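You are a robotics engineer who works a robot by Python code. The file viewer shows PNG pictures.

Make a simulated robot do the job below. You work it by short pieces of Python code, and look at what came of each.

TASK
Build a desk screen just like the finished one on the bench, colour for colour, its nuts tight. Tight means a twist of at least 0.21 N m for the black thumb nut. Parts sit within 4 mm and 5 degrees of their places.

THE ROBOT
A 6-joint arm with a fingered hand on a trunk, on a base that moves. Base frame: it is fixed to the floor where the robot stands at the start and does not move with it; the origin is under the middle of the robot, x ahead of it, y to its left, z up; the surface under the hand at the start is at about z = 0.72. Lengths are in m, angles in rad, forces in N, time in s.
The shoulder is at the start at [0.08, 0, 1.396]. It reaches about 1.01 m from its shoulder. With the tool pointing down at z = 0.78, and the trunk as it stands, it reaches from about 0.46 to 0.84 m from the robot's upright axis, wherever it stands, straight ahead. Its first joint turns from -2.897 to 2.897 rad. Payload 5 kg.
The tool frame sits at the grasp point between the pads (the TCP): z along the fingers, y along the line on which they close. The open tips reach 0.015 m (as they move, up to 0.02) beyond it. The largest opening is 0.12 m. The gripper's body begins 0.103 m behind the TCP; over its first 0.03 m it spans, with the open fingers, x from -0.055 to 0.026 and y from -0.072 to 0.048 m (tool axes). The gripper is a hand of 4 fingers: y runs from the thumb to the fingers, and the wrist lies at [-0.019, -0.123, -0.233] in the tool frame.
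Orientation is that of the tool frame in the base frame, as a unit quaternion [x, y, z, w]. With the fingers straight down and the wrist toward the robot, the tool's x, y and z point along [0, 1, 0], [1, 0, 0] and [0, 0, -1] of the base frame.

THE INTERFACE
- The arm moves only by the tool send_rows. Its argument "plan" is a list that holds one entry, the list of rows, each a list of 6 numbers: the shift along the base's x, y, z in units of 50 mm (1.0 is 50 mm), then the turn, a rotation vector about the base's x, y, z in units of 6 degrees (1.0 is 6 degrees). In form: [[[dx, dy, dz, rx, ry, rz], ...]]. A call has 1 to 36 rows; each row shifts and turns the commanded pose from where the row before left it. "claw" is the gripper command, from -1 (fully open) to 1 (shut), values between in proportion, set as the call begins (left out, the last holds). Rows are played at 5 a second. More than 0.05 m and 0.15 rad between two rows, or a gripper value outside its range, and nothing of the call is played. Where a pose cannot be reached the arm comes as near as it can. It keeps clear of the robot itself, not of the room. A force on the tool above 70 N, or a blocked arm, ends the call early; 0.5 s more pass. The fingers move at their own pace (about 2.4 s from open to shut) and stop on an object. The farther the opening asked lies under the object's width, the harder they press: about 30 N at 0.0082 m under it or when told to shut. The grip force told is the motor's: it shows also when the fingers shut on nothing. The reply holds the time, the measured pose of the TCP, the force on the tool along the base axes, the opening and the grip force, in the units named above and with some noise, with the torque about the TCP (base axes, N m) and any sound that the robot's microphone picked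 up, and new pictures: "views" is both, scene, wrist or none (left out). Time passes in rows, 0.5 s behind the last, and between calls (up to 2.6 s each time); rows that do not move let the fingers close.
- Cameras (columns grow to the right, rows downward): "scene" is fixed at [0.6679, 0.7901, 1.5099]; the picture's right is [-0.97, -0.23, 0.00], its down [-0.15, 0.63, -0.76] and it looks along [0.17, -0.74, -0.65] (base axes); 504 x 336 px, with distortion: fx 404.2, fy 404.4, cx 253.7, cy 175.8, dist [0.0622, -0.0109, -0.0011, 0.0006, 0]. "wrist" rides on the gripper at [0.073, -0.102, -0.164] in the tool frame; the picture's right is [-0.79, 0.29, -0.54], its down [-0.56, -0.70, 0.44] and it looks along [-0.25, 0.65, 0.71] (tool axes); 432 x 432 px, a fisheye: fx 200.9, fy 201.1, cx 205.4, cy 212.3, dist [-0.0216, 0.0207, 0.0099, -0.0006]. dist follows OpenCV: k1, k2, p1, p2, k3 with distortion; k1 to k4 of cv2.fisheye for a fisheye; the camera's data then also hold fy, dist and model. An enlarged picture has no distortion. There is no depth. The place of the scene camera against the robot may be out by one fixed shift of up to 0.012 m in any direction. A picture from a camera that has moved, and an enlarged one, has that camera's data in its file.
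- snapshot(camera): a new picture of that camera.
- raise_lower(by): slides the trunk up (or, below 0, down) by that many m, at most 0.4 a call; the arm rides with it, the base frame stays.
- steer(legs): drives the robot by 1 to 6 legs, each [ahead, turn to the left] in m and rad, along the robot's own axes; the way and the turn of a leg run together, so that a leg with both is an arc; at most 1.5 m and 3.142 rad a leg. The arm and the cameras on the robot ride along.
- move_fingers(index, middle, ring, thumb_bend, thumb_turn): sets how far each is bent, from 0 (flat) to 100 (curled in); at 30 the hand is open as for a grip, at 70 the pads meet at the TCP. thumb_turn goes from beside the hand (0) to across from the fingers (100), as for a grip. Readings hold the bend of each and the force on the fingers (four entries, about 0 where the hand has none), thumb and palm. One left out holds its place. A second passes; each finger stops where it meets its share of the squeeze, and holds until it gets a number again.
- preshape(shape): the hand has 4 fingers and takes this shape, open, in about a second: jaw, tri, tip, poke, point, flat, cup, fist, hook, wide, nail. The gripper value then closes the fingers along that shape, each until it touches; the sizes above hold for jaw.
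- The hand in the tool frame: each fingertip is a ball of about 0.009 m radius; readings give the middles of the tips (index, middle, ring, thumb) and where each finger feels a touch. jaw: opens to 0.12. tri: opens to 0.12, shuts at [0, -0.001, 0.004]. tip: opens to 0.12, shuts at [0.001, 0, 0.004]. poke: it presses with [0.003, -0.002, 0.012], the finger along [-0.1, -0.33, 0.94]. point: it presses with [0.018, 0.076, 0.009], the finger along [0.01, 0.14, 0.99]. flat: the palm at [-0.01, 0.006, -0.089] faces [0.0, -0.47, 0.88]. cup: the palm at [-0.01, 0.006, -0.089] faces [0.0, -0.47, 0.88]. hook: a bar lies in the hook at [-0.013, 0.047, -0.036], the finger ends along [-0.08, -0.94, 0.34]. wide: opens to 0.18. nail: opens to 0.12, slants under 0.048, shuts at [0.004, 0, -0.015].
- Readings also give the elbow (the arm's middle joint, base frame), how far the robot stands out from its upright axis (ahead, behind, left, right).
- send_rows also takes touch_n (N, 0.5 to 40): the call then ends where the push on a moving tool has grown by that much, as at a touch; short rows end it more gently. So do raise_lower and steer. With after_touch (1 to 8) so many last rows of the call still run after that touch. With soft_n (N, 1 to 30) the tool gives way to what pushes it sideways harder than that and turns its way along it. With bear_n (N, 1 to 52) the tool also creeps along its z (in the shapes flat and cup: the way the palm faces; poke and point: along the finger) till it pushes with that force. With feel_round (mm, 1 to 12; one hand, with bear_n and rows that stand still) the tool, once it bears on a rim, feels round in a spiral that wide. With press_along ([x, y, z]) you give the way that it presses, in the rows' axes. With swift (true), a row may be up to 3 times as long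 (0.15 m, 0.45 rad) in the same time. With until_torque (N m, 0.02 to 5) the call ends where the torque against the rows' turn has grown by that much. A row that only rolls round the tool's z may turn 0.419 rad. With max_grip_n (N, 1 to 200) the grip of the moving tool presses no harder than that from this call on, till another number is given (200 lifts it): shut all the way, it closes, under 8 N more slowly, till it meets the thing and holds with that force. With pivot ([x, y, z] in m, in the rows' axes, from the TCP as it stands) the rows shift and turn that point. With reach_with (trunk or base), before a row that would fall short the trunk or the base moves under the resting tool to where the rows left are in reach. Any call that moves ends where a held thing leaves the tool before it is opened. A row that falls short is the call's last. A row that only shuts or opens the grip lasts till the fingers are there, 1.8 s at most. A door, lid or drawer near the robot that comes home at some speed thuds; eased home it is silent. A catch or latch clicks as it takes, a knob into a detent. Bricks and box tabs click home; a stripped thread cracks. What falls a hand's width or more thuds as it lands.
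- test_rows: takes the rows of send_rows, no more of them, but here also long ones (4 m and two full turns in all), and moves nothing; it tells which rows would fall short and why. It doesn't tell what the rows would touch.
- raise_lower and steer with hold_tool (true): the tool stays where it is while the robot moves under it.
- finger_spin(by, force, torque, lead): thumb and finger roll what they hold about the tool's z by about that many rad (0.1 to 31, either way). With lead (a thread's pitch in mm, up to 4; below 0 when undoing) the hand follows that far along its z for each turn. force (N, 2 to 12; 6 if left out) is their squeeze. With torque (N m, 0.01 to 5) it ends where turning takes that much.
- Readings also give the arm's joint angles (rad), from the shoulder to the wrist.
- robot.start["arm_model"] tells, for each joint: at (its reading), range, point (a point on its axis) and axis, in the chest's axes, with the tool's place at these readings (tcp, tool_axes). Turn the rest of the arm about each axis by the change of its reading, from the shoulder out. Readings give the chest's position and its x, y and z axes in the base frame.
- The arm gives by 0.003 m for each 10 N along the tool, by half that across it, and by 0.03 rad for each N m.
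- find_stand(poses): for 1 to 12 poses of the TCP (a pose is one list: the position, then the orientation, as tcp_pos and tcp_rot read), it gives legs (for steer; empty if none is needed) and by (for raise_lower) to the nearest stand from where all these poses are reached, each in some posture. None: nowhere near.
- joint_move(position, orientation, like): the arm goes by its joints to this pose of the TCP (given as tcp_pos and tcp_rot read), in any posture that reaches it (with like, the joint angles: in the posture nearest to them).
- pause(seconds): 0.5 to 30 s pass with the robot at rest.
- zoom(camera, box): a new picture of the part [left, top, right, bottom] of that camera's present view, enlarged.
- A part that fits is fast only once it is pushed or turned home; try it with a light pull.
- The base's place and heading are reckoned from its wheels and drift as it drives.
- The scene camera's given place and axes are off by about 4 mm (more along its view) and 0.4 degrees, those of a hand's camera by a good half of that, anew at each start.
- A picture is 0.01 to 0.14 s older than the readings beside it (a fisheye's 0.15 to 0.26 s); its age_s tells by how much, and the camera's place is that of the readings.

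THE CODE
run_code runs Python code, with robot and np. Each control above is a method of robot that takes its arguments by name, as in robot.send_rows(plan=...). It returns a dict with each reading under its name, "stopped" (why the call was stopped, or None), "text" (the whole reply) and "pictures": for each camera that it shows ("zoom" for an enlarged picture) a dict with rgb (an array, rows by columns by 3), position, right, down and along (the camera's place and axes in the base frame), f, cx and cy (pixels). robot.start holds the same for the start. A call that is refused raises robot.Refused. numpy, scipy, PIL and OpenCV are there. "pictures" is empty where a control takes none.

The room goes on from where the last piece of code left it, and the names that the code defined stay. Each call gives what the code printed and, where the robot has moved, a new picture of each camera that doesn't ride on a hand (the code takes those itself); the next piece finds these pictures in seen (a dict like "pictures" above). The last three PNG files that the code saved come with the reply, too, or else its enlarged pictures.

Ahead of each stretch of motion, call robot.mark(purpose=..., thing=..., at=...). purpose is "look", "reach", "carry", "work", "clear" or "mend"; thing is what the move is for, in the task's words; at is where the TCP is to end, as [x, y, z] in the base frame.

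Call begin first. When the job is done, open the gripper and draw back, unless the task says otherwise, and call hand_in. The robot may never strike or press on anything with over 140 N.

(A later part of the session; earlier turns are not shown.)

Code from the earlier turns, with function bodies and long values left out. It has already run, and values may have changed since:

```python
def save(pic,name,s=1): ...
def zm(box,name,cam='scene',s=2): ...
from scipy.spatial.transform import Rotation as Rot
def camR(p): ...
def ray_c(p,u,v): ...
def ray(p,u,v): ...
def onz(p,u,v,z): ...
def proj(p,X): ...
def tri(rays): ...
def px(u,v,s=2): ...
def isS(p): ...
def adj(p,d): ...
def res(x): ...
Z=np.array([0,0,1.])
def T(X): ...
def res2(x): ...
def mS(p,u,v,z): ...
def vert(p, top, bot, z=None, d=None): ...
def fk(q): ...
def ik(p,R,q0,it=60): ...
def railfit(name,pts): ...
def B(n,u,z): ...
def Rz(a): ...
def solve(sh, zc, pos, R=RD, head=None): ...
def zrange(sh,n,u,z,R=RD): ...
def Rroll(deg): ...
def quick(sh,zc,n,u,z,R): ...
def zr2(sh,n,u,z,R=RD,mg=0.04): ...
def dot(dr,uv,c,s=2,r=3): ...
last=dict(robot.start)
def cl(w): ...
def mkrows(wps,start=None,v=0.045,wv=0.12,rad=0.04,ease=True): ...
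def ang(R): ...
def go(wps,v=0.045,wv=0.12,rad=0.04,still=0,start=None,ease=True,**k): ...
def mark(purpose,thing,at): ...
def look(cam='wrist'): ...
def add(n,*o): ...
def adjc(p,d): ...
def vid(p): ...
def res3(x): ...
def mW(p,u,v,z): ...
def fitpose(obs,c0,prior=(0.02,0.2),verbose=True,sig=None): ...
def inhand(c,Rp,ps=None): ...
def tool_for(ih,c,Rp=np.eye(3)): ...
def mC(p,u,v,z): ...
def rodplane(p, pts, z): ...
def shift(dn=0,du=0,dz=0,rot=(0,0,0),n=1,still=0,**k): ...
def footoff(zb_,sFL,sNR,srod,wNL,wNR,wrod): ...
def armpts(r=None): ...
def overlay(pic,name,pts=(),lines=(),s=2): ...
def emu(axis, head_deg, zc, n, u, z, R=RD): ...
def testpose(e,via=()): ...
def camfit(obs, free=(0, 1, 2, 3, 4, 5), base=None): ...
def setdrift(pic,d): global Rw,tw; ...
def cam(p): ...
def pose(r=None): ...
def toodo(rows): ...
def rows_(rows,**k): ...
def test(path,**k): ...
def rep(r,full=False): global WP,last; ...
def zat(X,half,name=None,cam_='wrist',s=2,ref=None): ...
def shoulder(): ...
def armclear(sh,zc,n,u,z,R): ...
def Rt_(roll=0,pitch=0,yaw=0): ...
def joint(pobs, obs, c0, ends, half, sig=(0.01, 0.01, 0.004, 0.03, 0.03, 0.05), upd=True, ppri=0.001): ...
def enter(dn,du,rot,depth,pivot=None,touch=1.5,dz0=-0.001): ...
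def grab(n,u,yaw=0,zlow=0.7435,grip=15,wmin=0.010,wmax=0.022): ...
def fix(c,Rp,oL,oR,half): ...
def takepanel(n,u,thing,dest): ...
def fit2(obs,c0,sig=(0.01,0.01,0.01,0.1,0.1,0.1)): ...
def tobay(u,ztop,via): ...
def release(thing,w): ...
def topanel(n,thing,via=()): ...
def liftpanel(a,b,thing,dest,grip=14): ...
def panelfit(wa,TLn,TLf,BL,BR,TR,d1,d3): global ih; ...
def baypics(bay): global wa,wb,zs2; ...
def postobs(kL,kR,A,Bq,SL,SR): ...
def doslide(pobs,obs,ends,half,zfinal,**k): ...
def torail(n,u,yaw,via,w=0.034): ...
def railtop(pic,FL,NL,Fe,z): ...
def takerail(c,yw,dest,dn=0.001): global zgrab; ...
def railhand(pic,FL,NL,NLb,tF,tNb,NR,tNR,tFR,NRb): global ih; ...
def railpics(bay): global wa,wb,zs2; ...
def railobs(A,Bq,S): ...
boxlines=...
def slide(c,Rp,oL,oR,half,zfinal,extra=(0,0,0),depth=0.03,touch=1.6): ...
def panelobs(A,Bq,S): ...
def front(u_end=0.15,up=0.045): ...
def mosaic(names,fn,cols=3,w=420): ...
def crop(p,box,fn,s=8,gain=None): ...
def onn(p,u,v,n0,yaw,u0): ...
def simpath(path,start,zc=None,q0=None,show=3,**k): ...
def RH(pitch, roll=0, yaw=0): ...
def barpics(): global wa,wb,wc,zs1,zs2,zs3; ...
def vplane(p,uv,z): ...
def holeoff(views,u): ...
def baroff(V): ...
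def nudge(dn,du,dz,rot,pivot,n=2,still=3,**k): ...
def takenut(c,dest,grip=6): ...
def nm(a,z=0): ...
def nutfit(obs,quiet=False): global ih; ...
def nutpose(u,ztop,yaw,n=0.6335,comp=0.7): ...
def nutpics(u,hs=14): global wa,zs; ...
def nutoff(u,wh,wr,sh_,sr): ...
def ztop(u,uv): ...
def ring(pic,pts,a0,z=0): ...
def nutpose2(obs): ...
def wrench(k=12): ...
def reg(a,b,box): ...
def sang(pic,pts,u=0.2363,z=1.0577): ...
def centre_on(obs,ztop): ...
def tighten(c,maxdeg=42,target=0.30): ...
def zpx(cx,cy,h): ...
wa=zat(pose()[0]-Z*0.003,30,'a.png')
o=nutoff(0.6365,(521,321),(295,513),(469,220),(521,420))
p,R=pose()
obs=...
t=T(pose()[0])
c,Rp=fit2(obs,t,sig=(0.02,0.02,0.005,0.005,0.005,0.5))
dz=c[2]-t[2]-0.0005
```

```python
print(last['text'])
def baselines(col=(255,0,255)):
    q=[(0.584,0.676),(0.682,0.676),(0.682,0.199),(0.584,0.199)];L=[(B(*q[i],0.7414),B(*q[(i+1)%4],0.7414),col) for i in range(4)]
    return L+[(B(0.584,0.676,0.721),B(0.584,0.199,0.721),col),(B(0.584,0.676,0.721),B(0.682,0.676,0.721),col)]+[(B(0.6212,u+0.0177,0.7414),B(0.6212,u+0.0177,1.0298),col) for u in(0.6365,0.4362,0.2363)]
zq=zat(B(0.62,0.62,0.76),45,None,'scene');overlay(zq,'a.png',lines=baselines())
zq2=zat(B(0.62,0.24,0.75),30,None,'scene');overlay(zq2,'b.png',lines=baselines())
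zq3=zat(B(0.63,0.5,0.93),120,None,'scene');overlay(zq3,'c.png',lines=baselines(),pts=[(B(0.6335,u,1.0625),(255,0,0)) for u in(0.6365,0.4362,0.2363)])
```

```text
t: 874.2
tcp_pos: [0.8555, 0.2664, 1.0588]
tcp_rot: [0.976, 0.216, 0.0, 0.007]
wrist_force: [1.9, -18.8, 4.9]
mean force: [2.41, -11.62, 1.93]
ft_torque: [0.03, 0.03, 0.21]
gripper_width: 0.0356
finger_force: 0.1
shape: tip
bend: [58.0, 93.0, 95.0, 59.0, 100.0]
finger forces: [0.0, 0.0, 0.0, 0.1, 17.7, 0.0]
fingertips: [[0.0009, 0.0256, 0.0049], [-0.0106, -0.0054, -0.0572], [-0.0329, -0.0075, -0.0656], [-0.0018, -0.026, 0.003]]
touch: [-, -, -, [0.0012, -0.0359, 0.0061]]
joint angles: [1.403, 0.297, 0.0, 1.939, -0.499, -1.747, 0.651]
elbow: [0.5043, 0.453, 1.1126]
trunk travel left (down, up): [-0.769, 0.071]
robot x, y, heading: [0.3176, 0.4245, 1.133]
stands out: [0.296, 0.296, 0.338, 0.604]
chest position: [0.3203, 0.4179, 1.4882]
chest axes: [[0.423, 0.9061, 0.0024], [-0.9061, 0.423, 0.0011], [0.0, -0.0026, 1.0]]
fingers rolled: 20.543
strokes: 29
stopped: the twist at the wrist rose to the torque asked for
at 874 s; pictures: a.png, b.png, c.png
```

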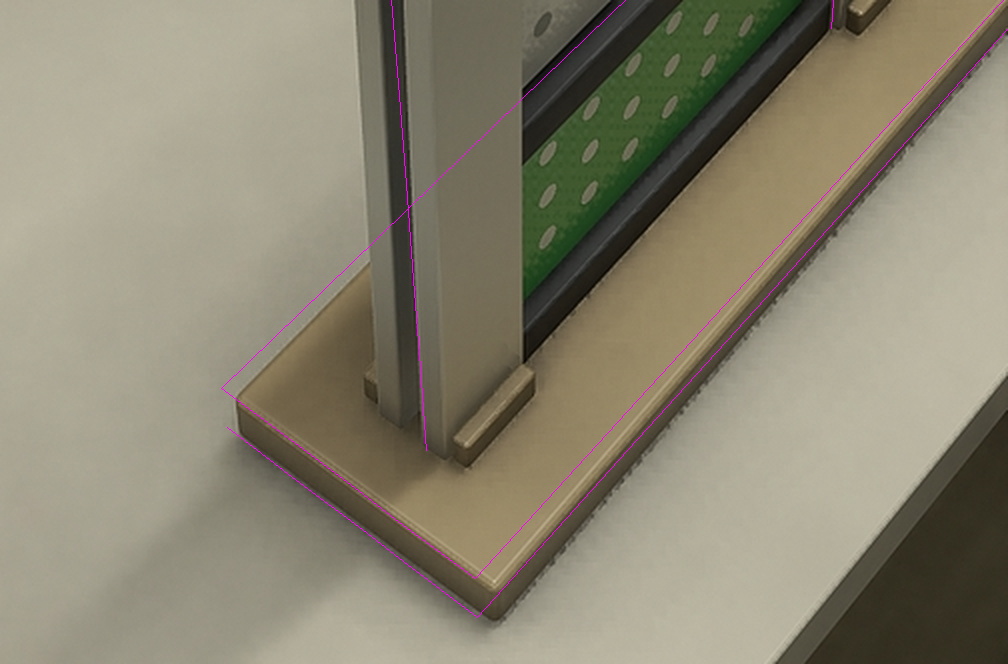

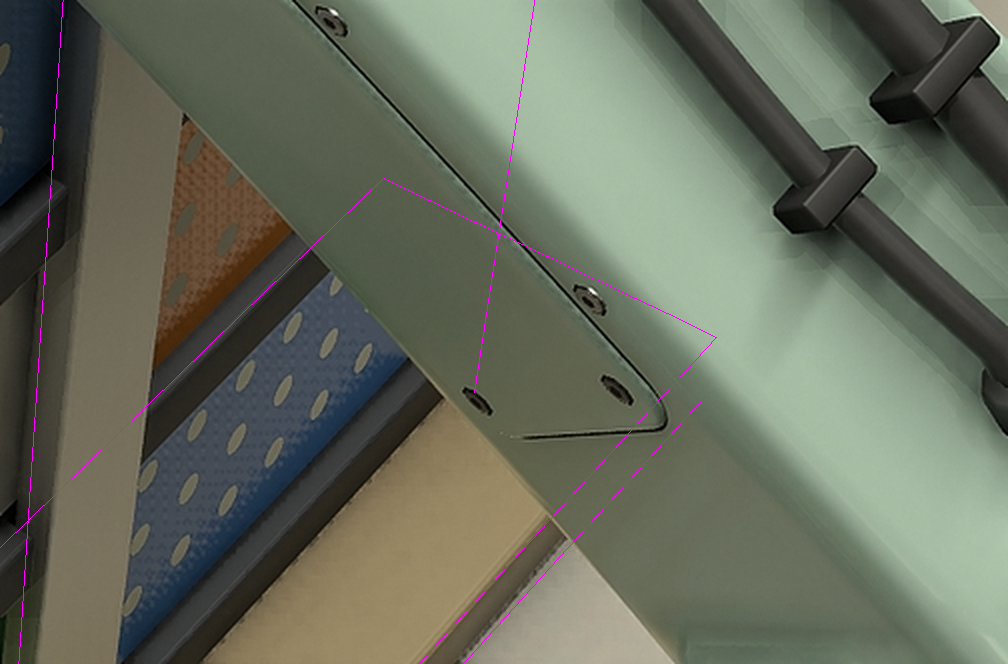

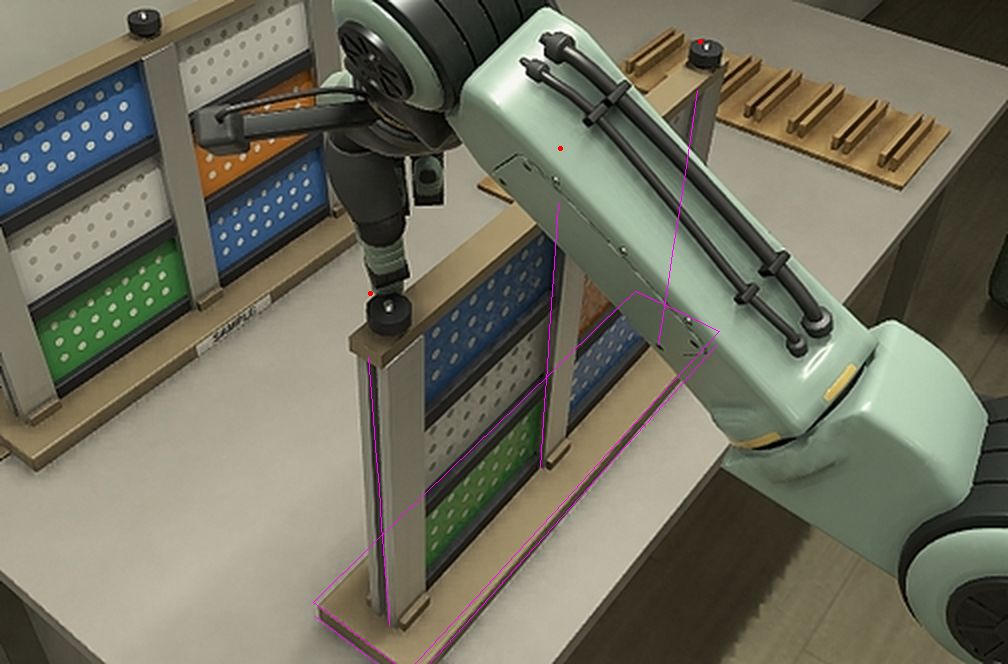

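```python
p,R=pose();mark('mend','desk screen',p+B(0.024,-0.008,0.006))
rows_([list(np.r_[B(0.0015,-0.0005,0)/0.05,0,0,0])]*10+[list(np.r_[B(0.003,-0.001,0.002)/0.05,0,0,0])]*3+[[0]*6]*3)
zq=zat(B(0.62,0.62,0.76),45,None,'scene');overlay(zq,'a.png',lines=baselines())
zq3=zat(B(0.63,0.5,0.93),120,None,'scene');overlay(zq3,'c.png',lines=baselines(),pts=[(B(0.6335,u,1.0625),(255,0,0)) for u in(0.6365,0.4362,0.2363)])
wa=zat(B(0.63,0.6365,1.058),34,'b.png')
```

```text
t 878.0 nuz [0.6771 0.6031 1.062 ] ang [ -0.47  -0.53 -39.67] F [ 0.3 -0.4  0.6] Tq [-0.01  0.04 -0.02] w 0.0371 ff 0.1 [0.0, 0.0, 0.1, 0.1, 0.0] zc 1.4897 
  | mean F nuz [ 1.5  -0.4  -0.29]
at 878 s; pictures: scene, a.png, c.png, b.png
```

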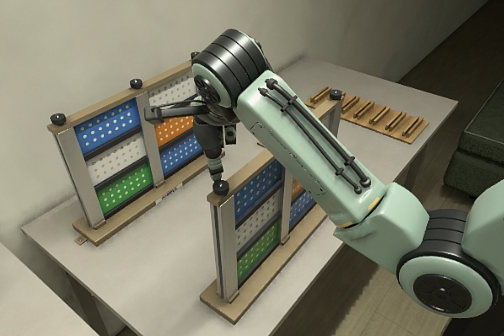

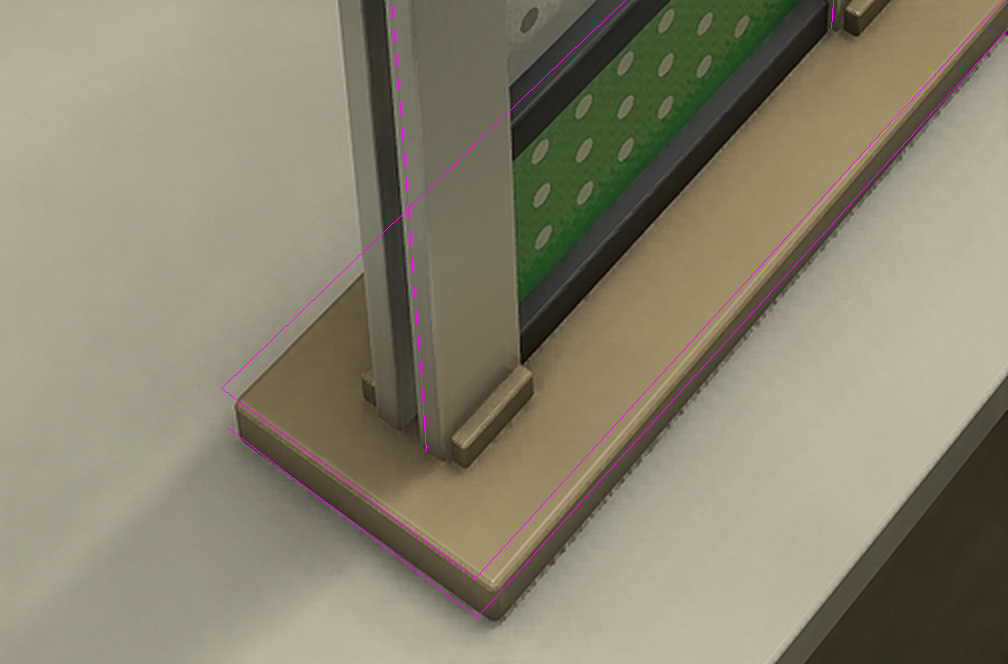

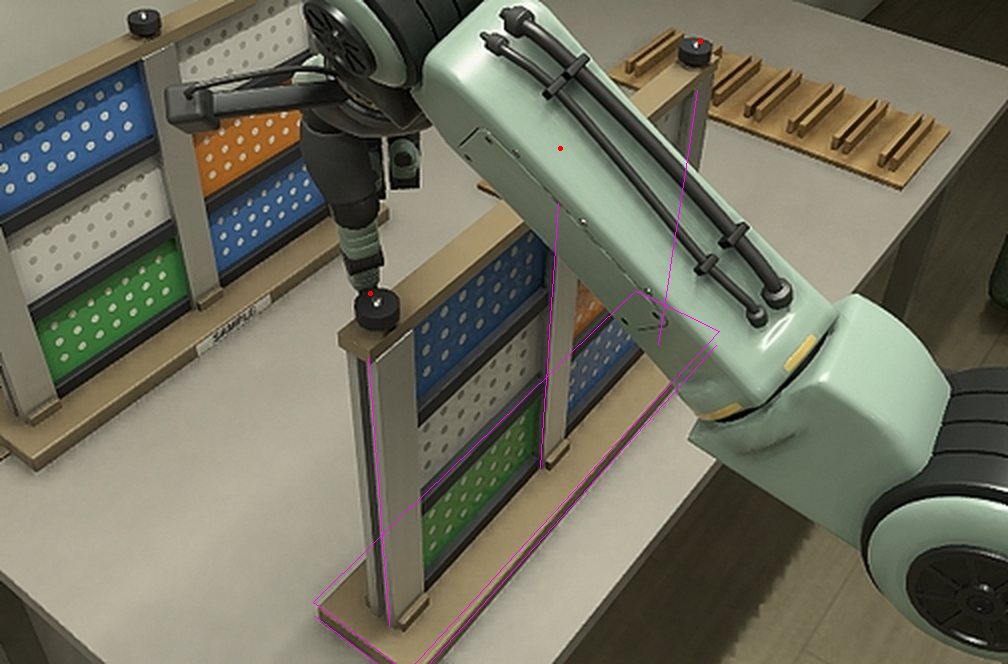

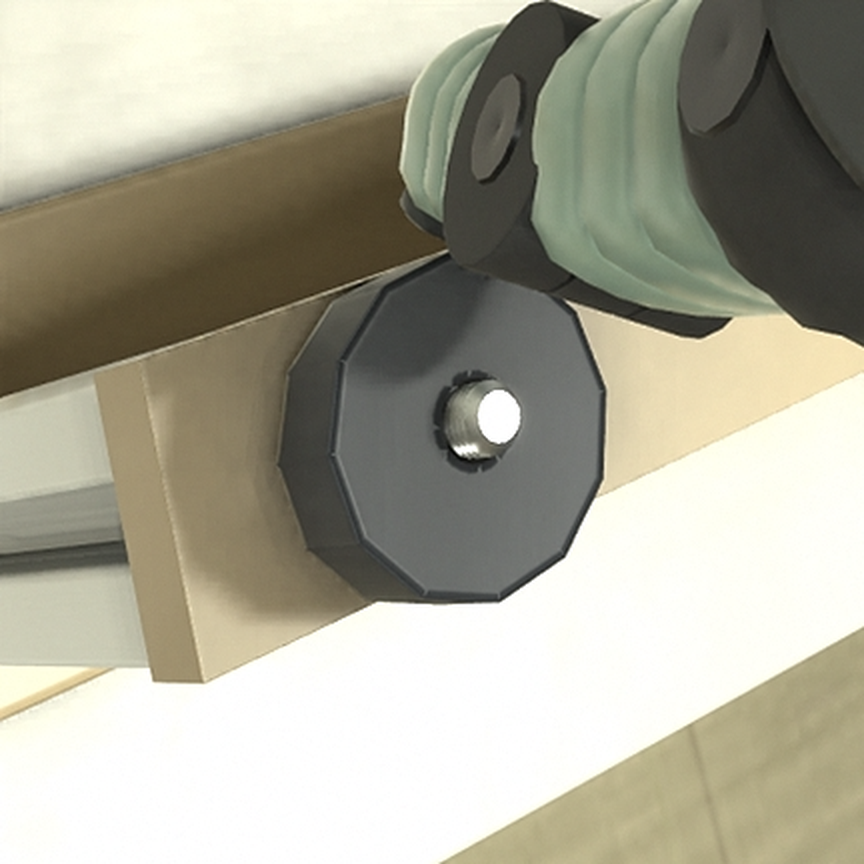

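```python
pts=[(572,309),(606,394),(603,484),(567,556),(501,602),(427,596),(363,543),(333,455),(342,362),(385,286)]
a0=float(np.degrees(np.arctan2(*(mC(wa,*pts[0],1.055)-mC(wa,470,420,1.055))[:2][::-1])))
c,Rp=fit2(ring(wa,pts,a0)+ring(wa,[(308,548),(278,465),(288,374)],a0-180,-0.011),np.array([0.628,0.635,1.055]),sig=(0.02,0.02,0.01,0.01,0.01,0.5))
fl=(a0+np.degrees(Rot.from_matrix(Rp).as_rotvec()[2])+15)%30;print(c,'flats',fl)
print('tips by scene',mC(zq3,377,301,1.0625),mC(zq3,696,43,1.0625))
print('base corners now',mC(zq,493,587,0.7414),mC(zq,237,406,0.7414))
zs=zat(B(0.6335,0.2363,1.06),12,'a.png','scene')
print(last['fingertips'])
```

```text
centre [0.627  0.6351 1.0567] lean [ 0.21  0.18 -0.37] scene shift [0. 0. 0.] res [1.4 1.1 1.6 0.5 0.1 0.5 0.1 0.3 0.4 0.6 0.4 0.1 0.3]
[0.627  0.6351 1.0567] flats 8.128528585962698
tips by scene [0.626  0.639  1.0625] [0.6354 0.2409 1.0625]
base corners now [0.5784 0.6748 0.7414] [0.6744 0.6775 0.7414]
[[0.0009, 0.0256, 0.0049], [-0.0106, -0.0054, -0.0572], [-0.0329, -0.0075, -0.0656], [-0.0005, -0.03, 0.0046]]
at 878 s; pictures: a.png
```

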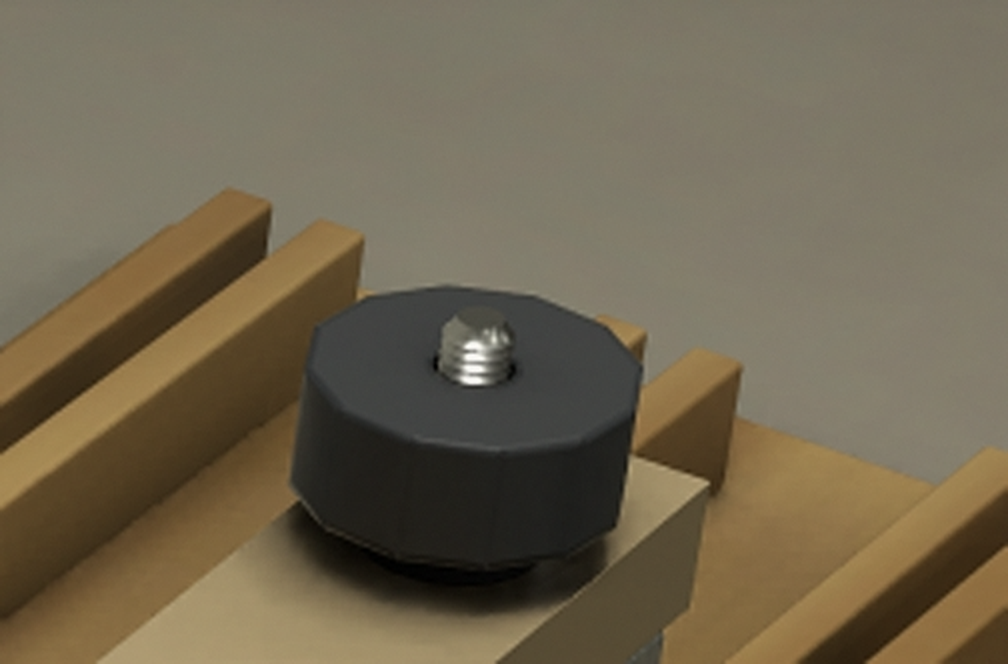

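```python
p,R=pose();Rn=Rt_(0,0,38)
path=[(p+Z*0.03,Rt_(0,0,-30)),(B(0.627,0.635,1.094),Rn),(B(0.627,0.635,1.072),Rn)]
if test(path,v=0.03,wv=0.13,rad=0.012):
    mark('mend','black thumb nut',B(0.627,0.635,1.057))
    go(path,v=0.03,wv=0.13,rad=0.012,claw=cl(0.044),still=3)
    wa=zat(B(0.627,0.635,1.062),34,'a.png');zs=zat(B(0.627,0.637,1.066),19,'b.png','scene')
```

```text
t 881.6 nuz [0.6282 0.6345 1.0728] ang [-0.04  0.16 38.2 ] F [ 0.1 -0.   0.1] Tq [-0.01 -0.04  0.  ] w 0.0432 ff 0.1 [0.0, 0.1, 0.1, 0.0, 0.0] zc 1.4897 
  | mean F nuz [ 0.43  0.29 -0.19]
at 882 s; pictures: scene, a.png, b.png
```

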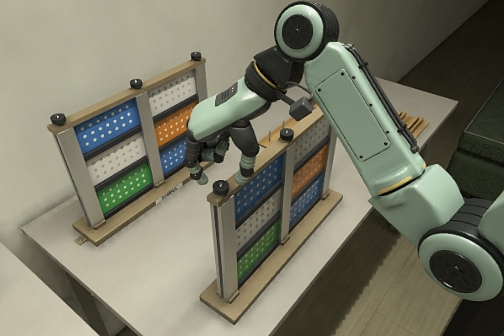

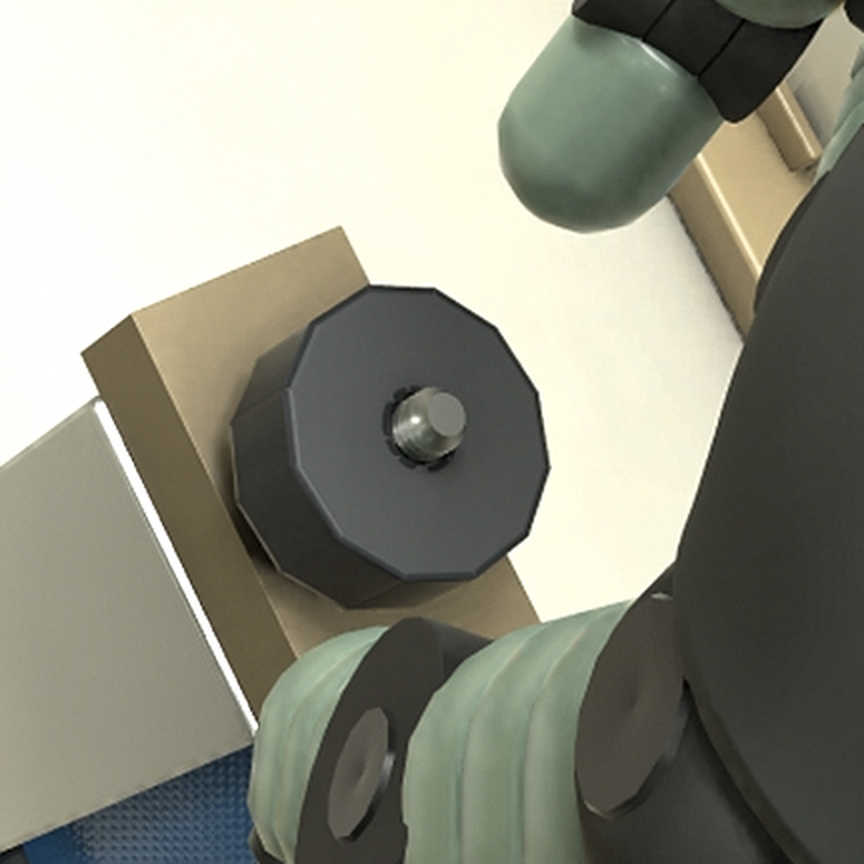

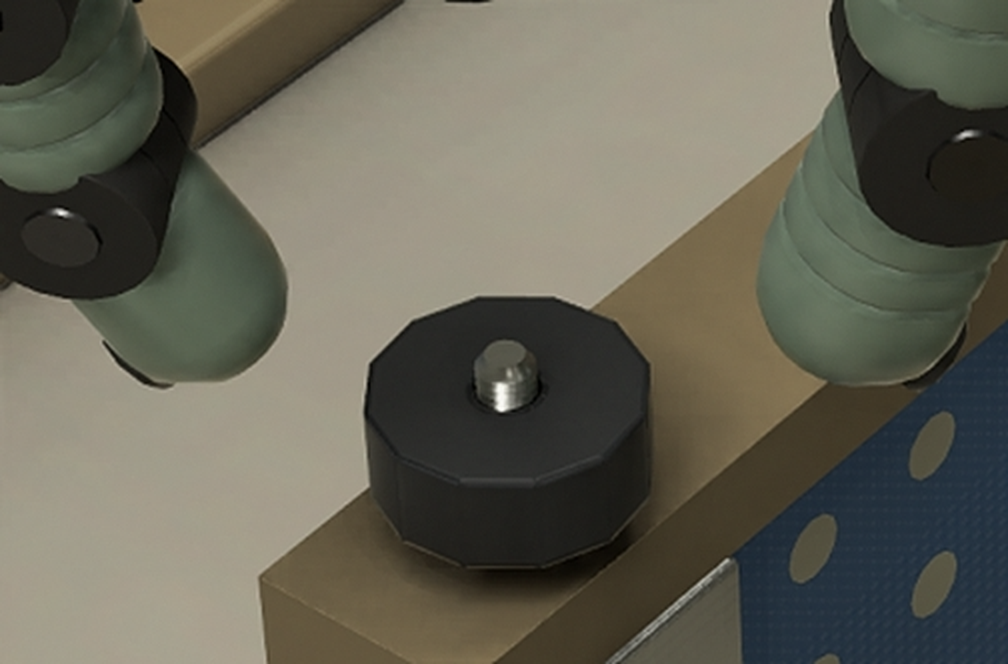

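```python
c,Rp=fit2(ring(wa,[(369,284),(436,289),(497,327),(539,392),(551,467),(528,536),(473,579),(404,576),(340,535),(298,467),(288,391),(312,322)],83)+ring(wa,[(278,570),(237,503),(231,427),(259,358)],203,-0.011),np.array([0.627,0.635,1.056]),sig=(0.02,0.02,0.01,0.005,0.005,0.5))
t=T(pose()[0]);print((c-t)*1000)
zs0=zs
if np.abs(c-t)[:2].max()<0.005:
    mark('work','black thumb nut',B(c[0],c[1],c[2]+0.001))
    shift(c[0]-t[0]+0.0005,c[1]-t[1],c[2]+0.001-t[2],n=2)
    r=rows_([[0]*6]*3,claw=1,max_grip_n=200);q0=T(np.array(r['ft_torque']))[2]
    if np.linalg.norm(r['wrist_force'])<7 and 0.015<r['gripper_width']<0.026:
        r=rows_([[0,0,0,0,0,-0.25]]*27,until_torque=float(max(0.05,0.30-q0)),touch_n=8);print(r['fingertips'])
        r=rep(robot.pause(seconds=0.5))
    wa=zat(B(0.627,0.635,1.062),34,'a.png');zs=zat(B(0.627,0.637,1.066),19,'b.png','scene')
```

```text
centre [0.6279 0.6351 1.0556] lean [-0.02 -0.01  0.49] scene shift [0. 0. 0.] res [0.5 0.2 0.3 0.4 0.4 0.2 0.8 0.9 1.1 0.9 1.1 0.7 0.8 0.4 1.1 0.2]
[ -0.3445   0.566  -17.1827]
t 882.4 nuz [0.6285 0.6341 1.0558] ang [-0.04  0.16 38.2 ] F [ 0.4  0.7 -0.3] Tq [-0.03  0.01 -0.02] w 0.0432 ff 0.0 [0.1, 0.0, 0.1, 0.1, 0.0] zc 1.4897 
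t 885.0 nuz [0.6287 0.634  1.0557] ang [ 0.06  0.1  37.97] F [ 1.7 -1.3 -0.2] Tq [ 0.   -0.03 -0.08] w 0.0202 ff 30.3 [27.8, 0.0, 0.0, 0.0, 27.9] zc 1.4897 
  | mean F nuz [ 0.5  -0.55 -0.11]
  | touch: [[0.002, 0.0157, 0.005], -, -, [-0.0001, -0.0115, 0.003]]
t 890.7 nuz [0.6279 0.6352 1.0561] ang [ 0.32  0.07 -1.95] F [ 0.  -3.4  0. ] Tq [-0.   -0.02  0.25] w 0.0186 ff 29.9 [28.1, 0.0, 0.0, 0.0, 27.7] zc 1.4897 
  | touch: [[0.001, 0.0147, 0.0046], -, -, [0.0027, -0.0119, 0.0033]]
[[0.0009, 0.0192, 0.0051], [-0.0118, -0.0029, -0.0703], [-0.0329, -0.0061, -0.0788], [0.0031, -0.0193, 0.0025]]
t 891.2 nuz [0.6282 0.6359 1.0552] ang [ 0.32  0.07 -2.11] F [ 0.3 -4.4 -0.8] Tq [-0.04  0.01  0.11] w 0.0186 ff 30.2 [27.0, 0.0, 0.0, 0.0, 26.9] zc 1.4891 
  | mean F nuz [ 0.51 -3.59 -0.36]
  | touch: [[0.0032, 0.0139, 0.0051], -, -, [0.003, -0.0116, 0.0032]]
at 891 s; pictures: scene, a.png, b.png
```

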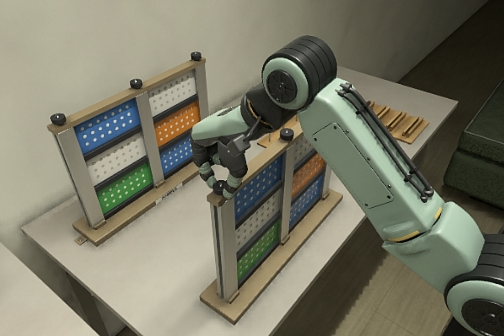

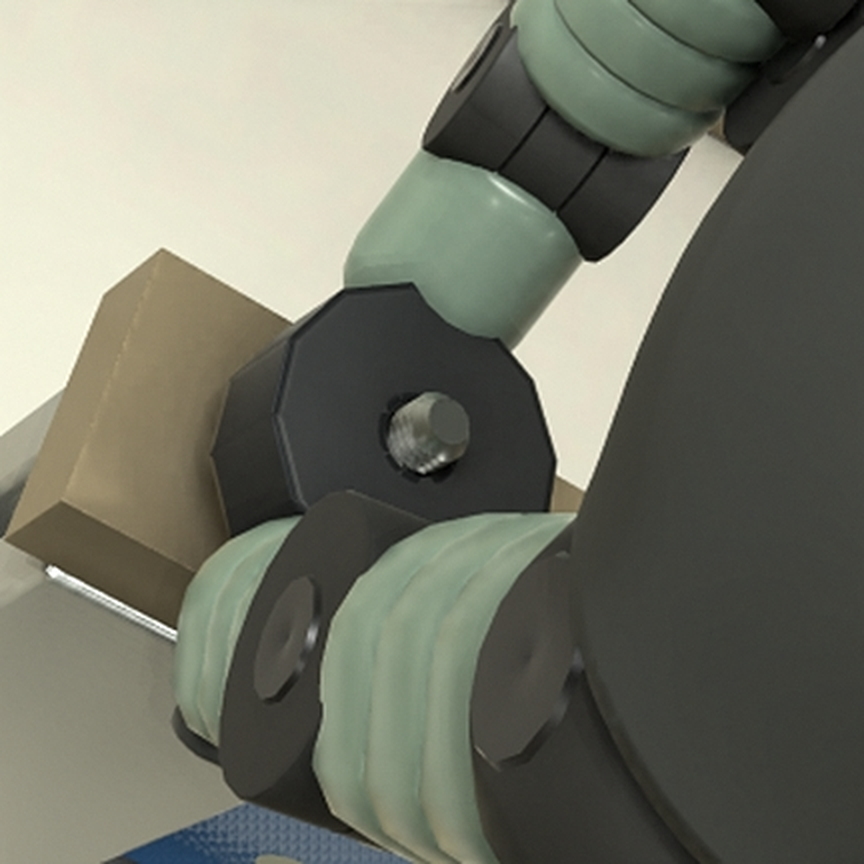

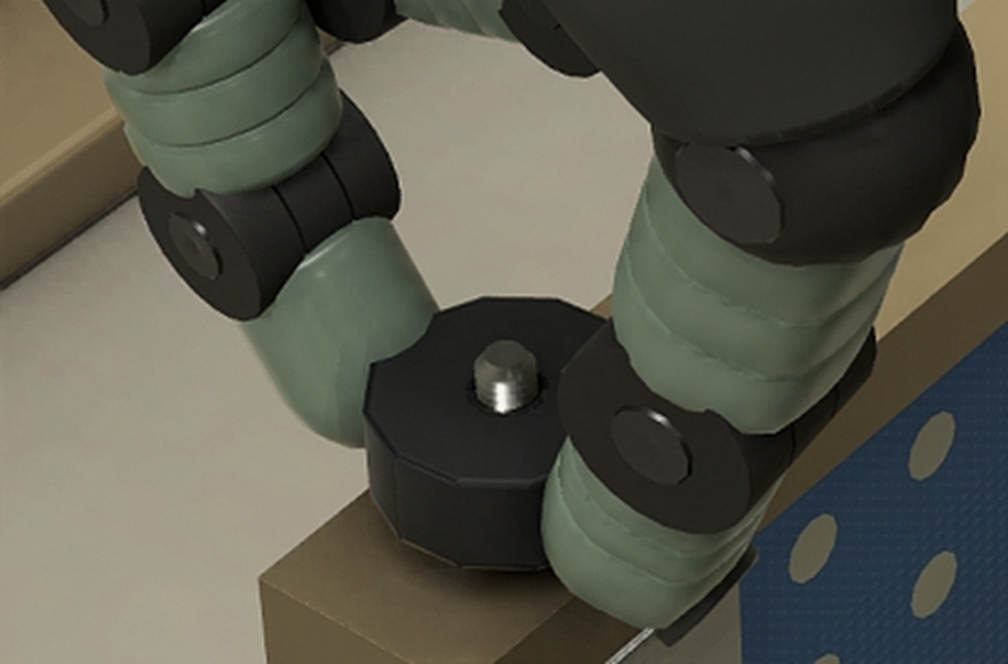

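```python
def nutang():
    z=zat(B(0.627,0.637,1.066),19,None,'scene');print('   nut edge shift px',reg(zs0['rgb'],z['rgb'],(185,235,250,290)));return z
nutang()
for k in range(3):
    q0=T(np.array(last['ft_torque']))[2]
    r=rows_([list(np.r_[B(0,-0.0002 if k==0 else 0,0)/0.05,0,0,-0.25])]*4,until_torque=float(max(0.05,0.34-q0)),touch_n=8)
    zs=nutang()
    if r['stopped'] or T(np.array(r['ft_torque']))[2]>0.28: break
save(zs,'b.png',2);wa=zat(B(0.627,0.635,1.062),34,'a.png')
```

```text
nut edge shift px (0.9829, array([0.77, 0.61], dtype=float32))
t 893.2 nuz [0.6269 0.6353 1.056 ] ang [ 0.22  0.13 -8.16] F [1.4 1.4 0.6] Tq [-0.02 -0.01  0.22] w 0.0188 ff 30.2 [29.1, 0.0, 0.0, 0.1, 28.1] zc 1.4885 
  | touch: [[0.0017, 0.0131, 0.0047], -, -, [0.0022, -0.0118, 0.0036]]
   nut edge shift px (0.9693, array([0.85, 0.41], dtype=float32))
t 894.4 nuz [0.6272 0.636  1.0554] ang [  0.07  -0.32 -14.21] F [-0.1  4.5  0.3] Tq [ 0.04 -0.    0.25] w 0.0188 ff 30.4 [29.9, 0.0, 0.0, 0.1, 30.0] zc 1.4887 
  | touch: [[0.0014, 0.0137, 0.0046], -, -, [0.0008, -0.0123, 0.0033]]
   nut edge shift px (0.961, array([0.65, 0.33], dtype=float32))
t 895.5 nuz [0.6272 0.636  1.0553] ang [  0.32   0.07 -19.96] F [ 1.8  5.  -0.3] Tq [ 0.02 -0.05  0.24] w 0.0188 ff 30.5 [30.4, 0.1, 0.0, 0.0, 29.9] zc 1.4888 
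  | touch: [[0.0007, 0.0134, 0.0044], -, -, [0.001, -0.0125, 0.0033]]
   nut edge shift px (0.9391, array([0.98, 0.45], dtype=float32))
at 896 s; pictures: scene, b.png, a.png
```

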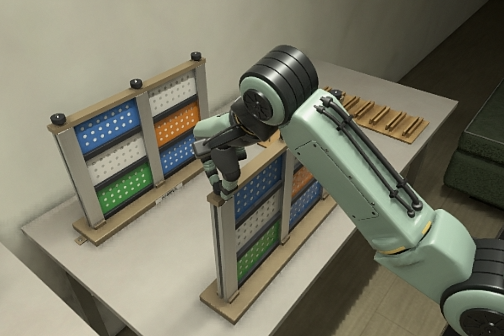

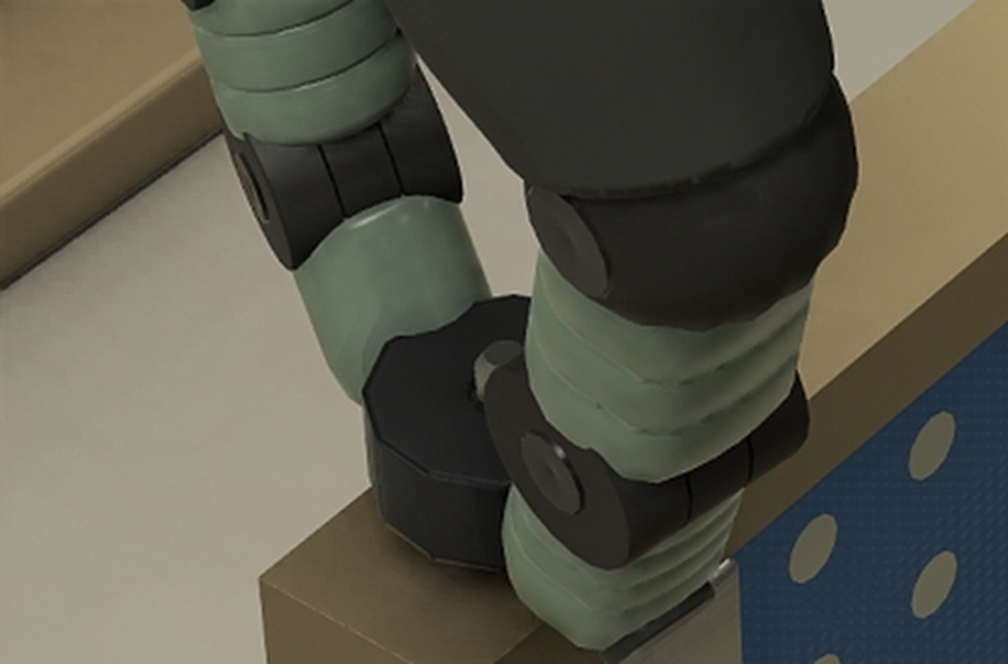

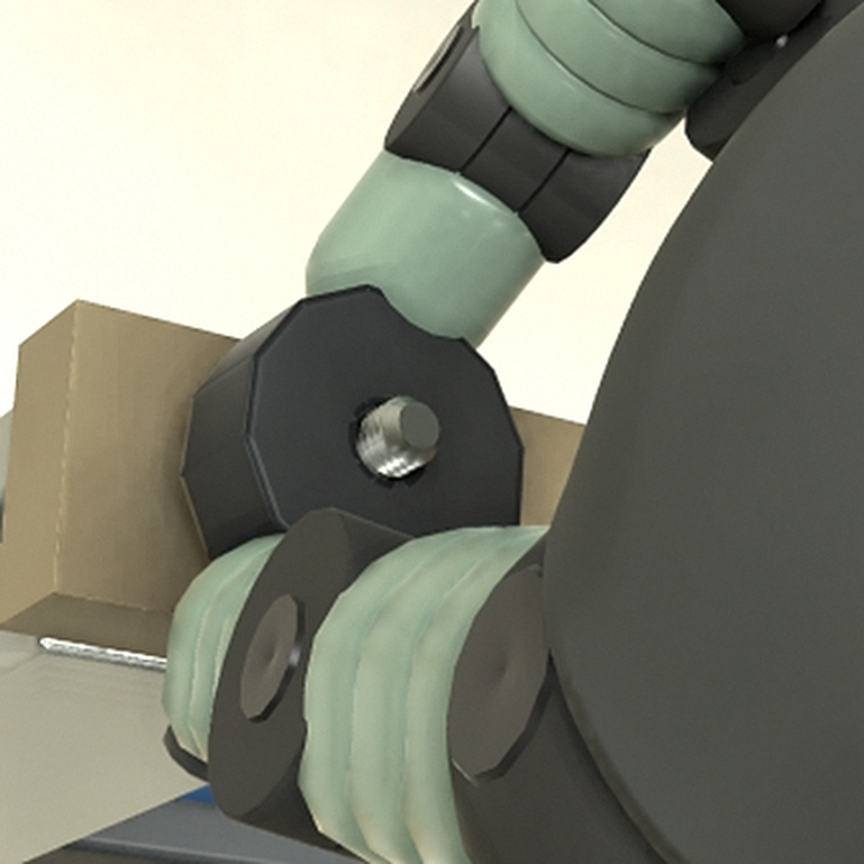

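```python
rows=[list(np.r_[B(0.00005,0.0001,0)/0.05,0,0,-0.25])]*5+[[0,0,0,0,0,-0.25]]*7
print(robot.test_rows(plan=[toodo(rows)])['text'].split('\nfingertips')[0])
r=rows_(rows,until_torque=0.085,touch_n=8)
r=rep(robot.pause(seconds=0.5))
zs=zat(B(0.627,0.637,1.066),19,'b.png','scene');wa=zat(B(0.627,0.635,1.062),34,'a.png')
```

```text
every row is in reach
t 898.2 nuz [0.6273 0.636  1.0568] ang [  0.42   0.01 -37.8 ] F [ 3.7  2.5 -0.2] Tq [ 0.   -0.05  0.34] w 0.0188 ff 29.6 [31.0, 0.1, 0.0, 0.0, 29.7] zc 1.4898 
  | touch: [[0.0003, 0.0133, 0.0041], -, -, [-0.0004, -0.0129, 0.0029]]
t 898.7 nuz [0.6272 0.6361 1.0568] ang [  0.32   0.07 -37.8 ] F [ 3.3  2.8 -1. ] Tq [ 0.03 -0.06  0.32] w 0.0188 ff 30.0 [31.2, 0.0, 0.0, 0.0, 29.4] zc 1.4898 
  | mean F nuz [ 3.46  2.58 -0.74]
  | touch: [[-0.0003, 0.0137, 0.0052], -, -, [-0.0002, -0.0129, 0.0028]]
at 899 s; pictures: scene, b.png, a.png
```

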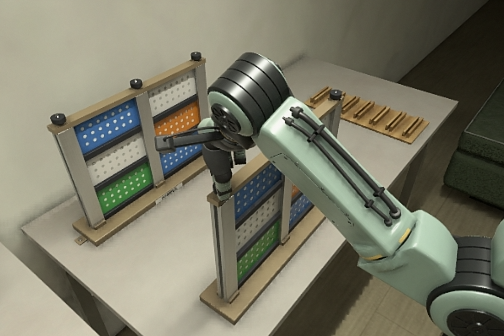

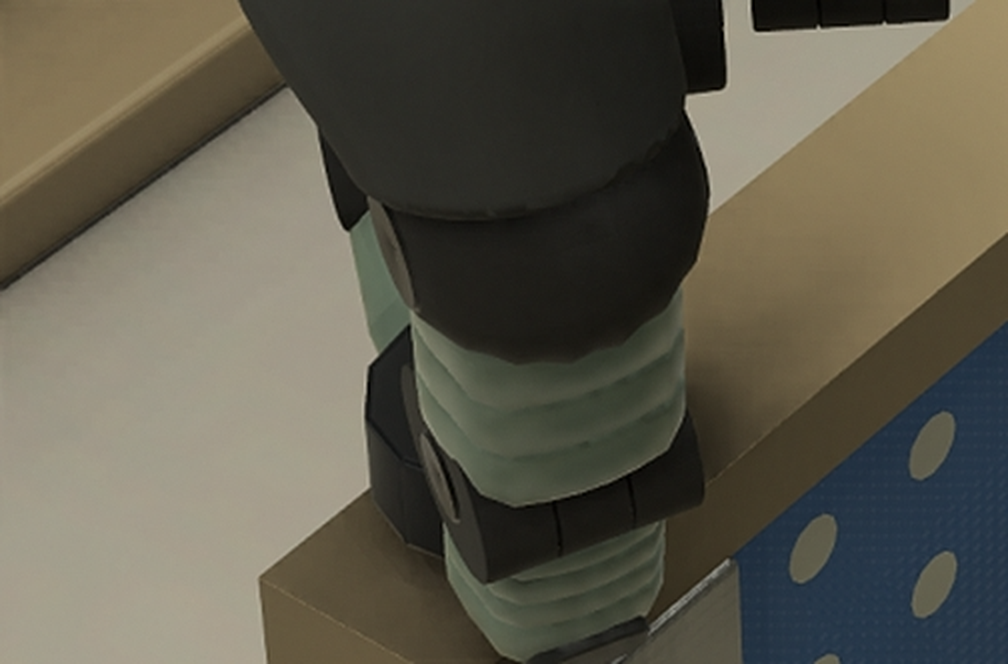

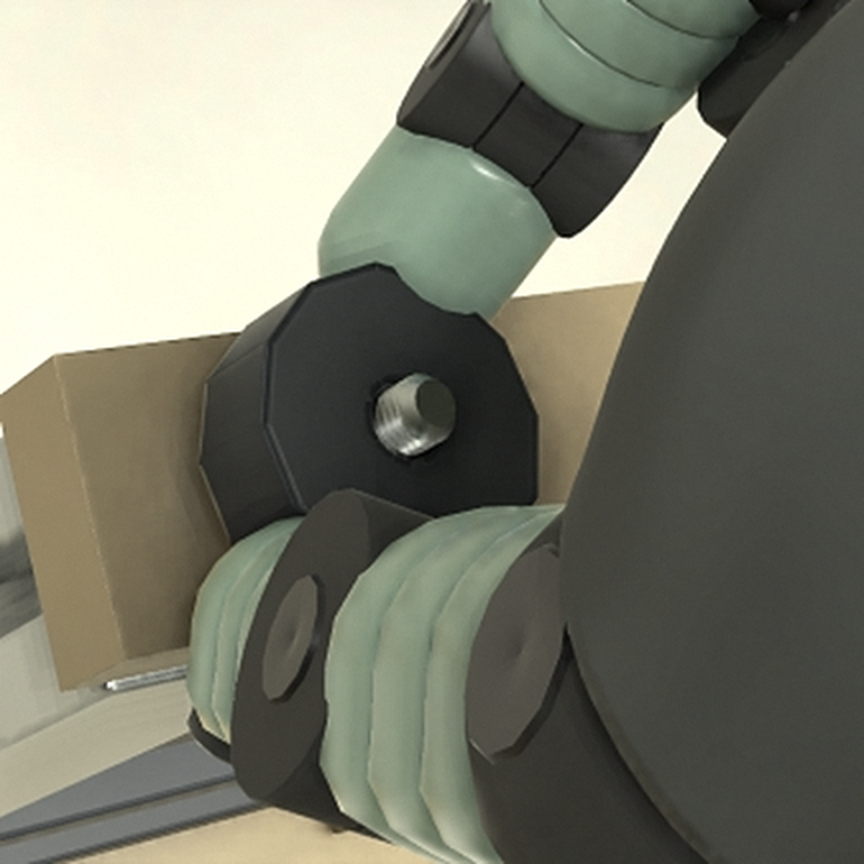

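```python
release('black thumb nut',0.05)
p,R=pose();mark('clear','desk screen',B(0.51,0.62,1.11))
r=rep(robot.raise_lower(by=0.055))
path=[(B(0.51,0.62,1.11),RH(-15,0,-5))]
if test(path,v=0.04): go(path,v=0.04,claw=-1,still=3)
zq3=zat(B(0.63,0.5,0.93),120,'a.png','scene')
wa=zat(B(0.63,0.44,0.92),120,'b.png')
```

```text
t 901.2 nuz [0.6272 0.6359 1.0567] ang [  0.36  -0.09 -37.33] F [-0.9  0.  -0.2] Tq [ 0.02 -0.02  0.  ] w 0.0515 ff 0.0 [0.1, 0.0, 0.0, 0.1, 0.0] zc 1.4891 
  | mean F nuz [-0.16  0.08  0.16]
t 902.5 nuz [0.6286 0.6365 1.1113] ang [  0.36  -0.09 -37.33] F [0.1 0.4 0.4] Tq [-0.   -0.01  0.03] w 0.0513 ff 0.1 [0.1, 0.0, 0.0, 0.0, 0.0] zc 1.5434 
t 905.3 nuz [0.5096 0.6197 1.1091] ang [ -0.73 -14.91  -5.11] F [-0.7 -0.6 -0.5] Tq [-0.01  0.03 -0.03] w 0.1166 ff 0.1 [0.0, 0.0, 0.0, 0.0, 0.0] zc 1.5434 
  | mean F nuz [0.39 0.06 0.03]
at 905 s; pictures: scene, a.png, b.png
```

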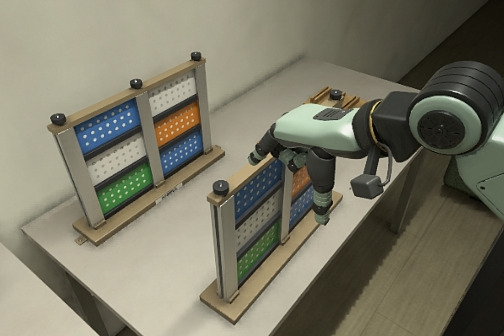

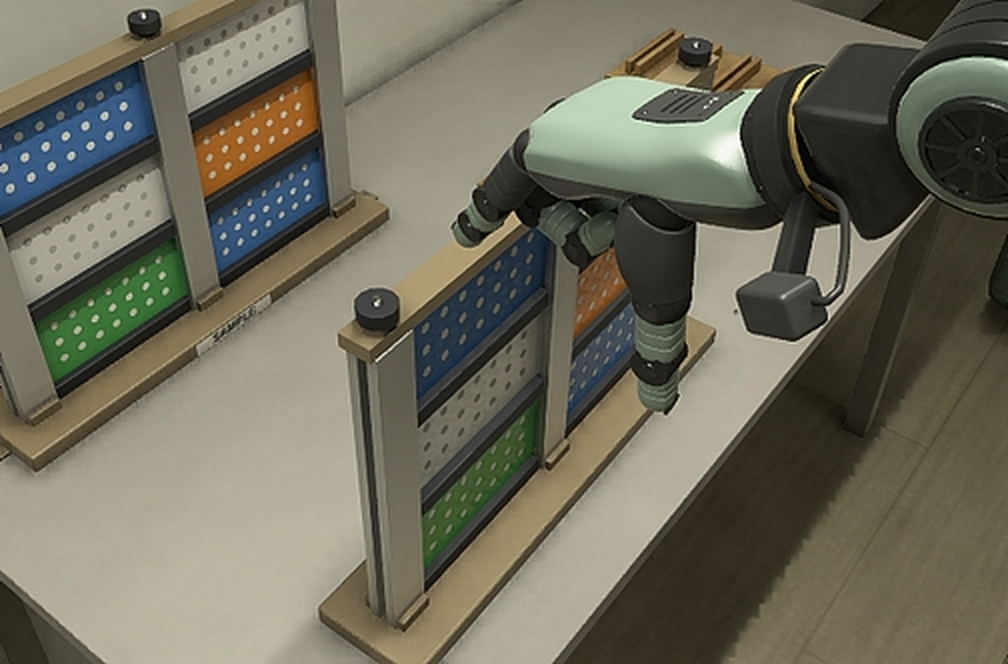

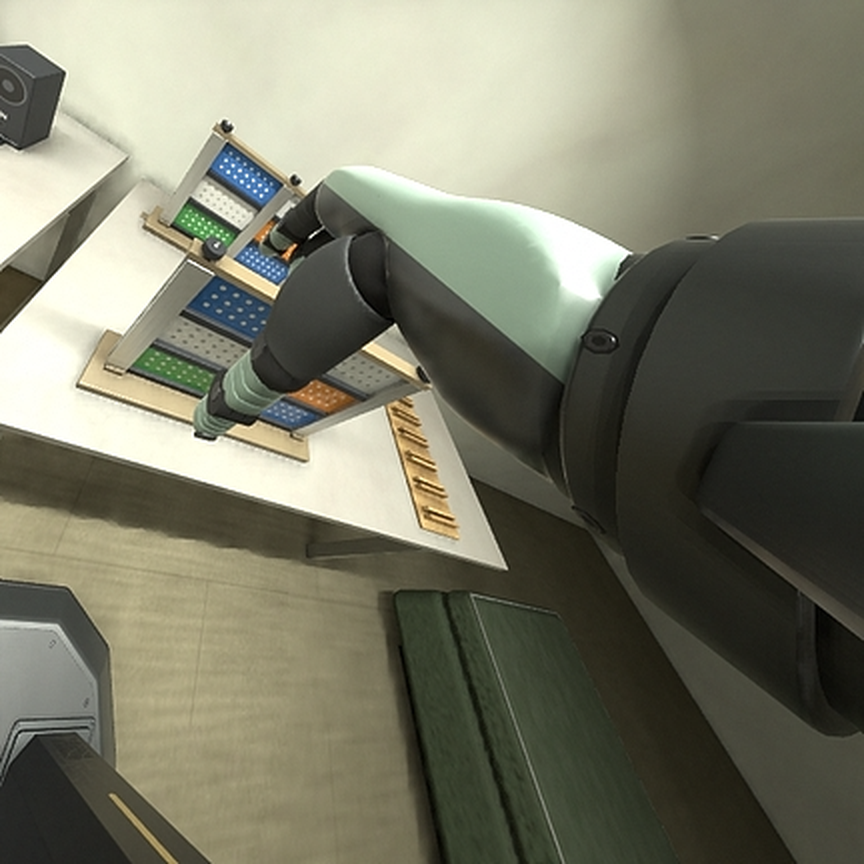

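```python
zq=zat(B(0.63,0.55,0.88),75,None,'scene')
r1=mC(zat(B(0.627,0.637,1.06),19,'c.png','scene'),503,290,1.0625);print(r1)
yw=np.radians(1.35);Rb_=Rz(yw);c0=np.array([0.6313,0.4375,0])
def inb(du,z): return c0+Rb_@np.array([0,du,z])
L=[]
for du in (0.1,-0.1):
    for zt_ in (0.7574,0.8525,0.9485): L+=boxlines(inb(du,zt_),0.009,0.08,0.016,(255,0,255),Rb_)
overlay(zq,'a.png',lines=L)
wz=zat(B(0.634,0.36,0.90),48,'b.png')
```

```text
[0.6314 0.6335 1.0625]
at 905 s; pictures: c.png, a.png, b.png
```

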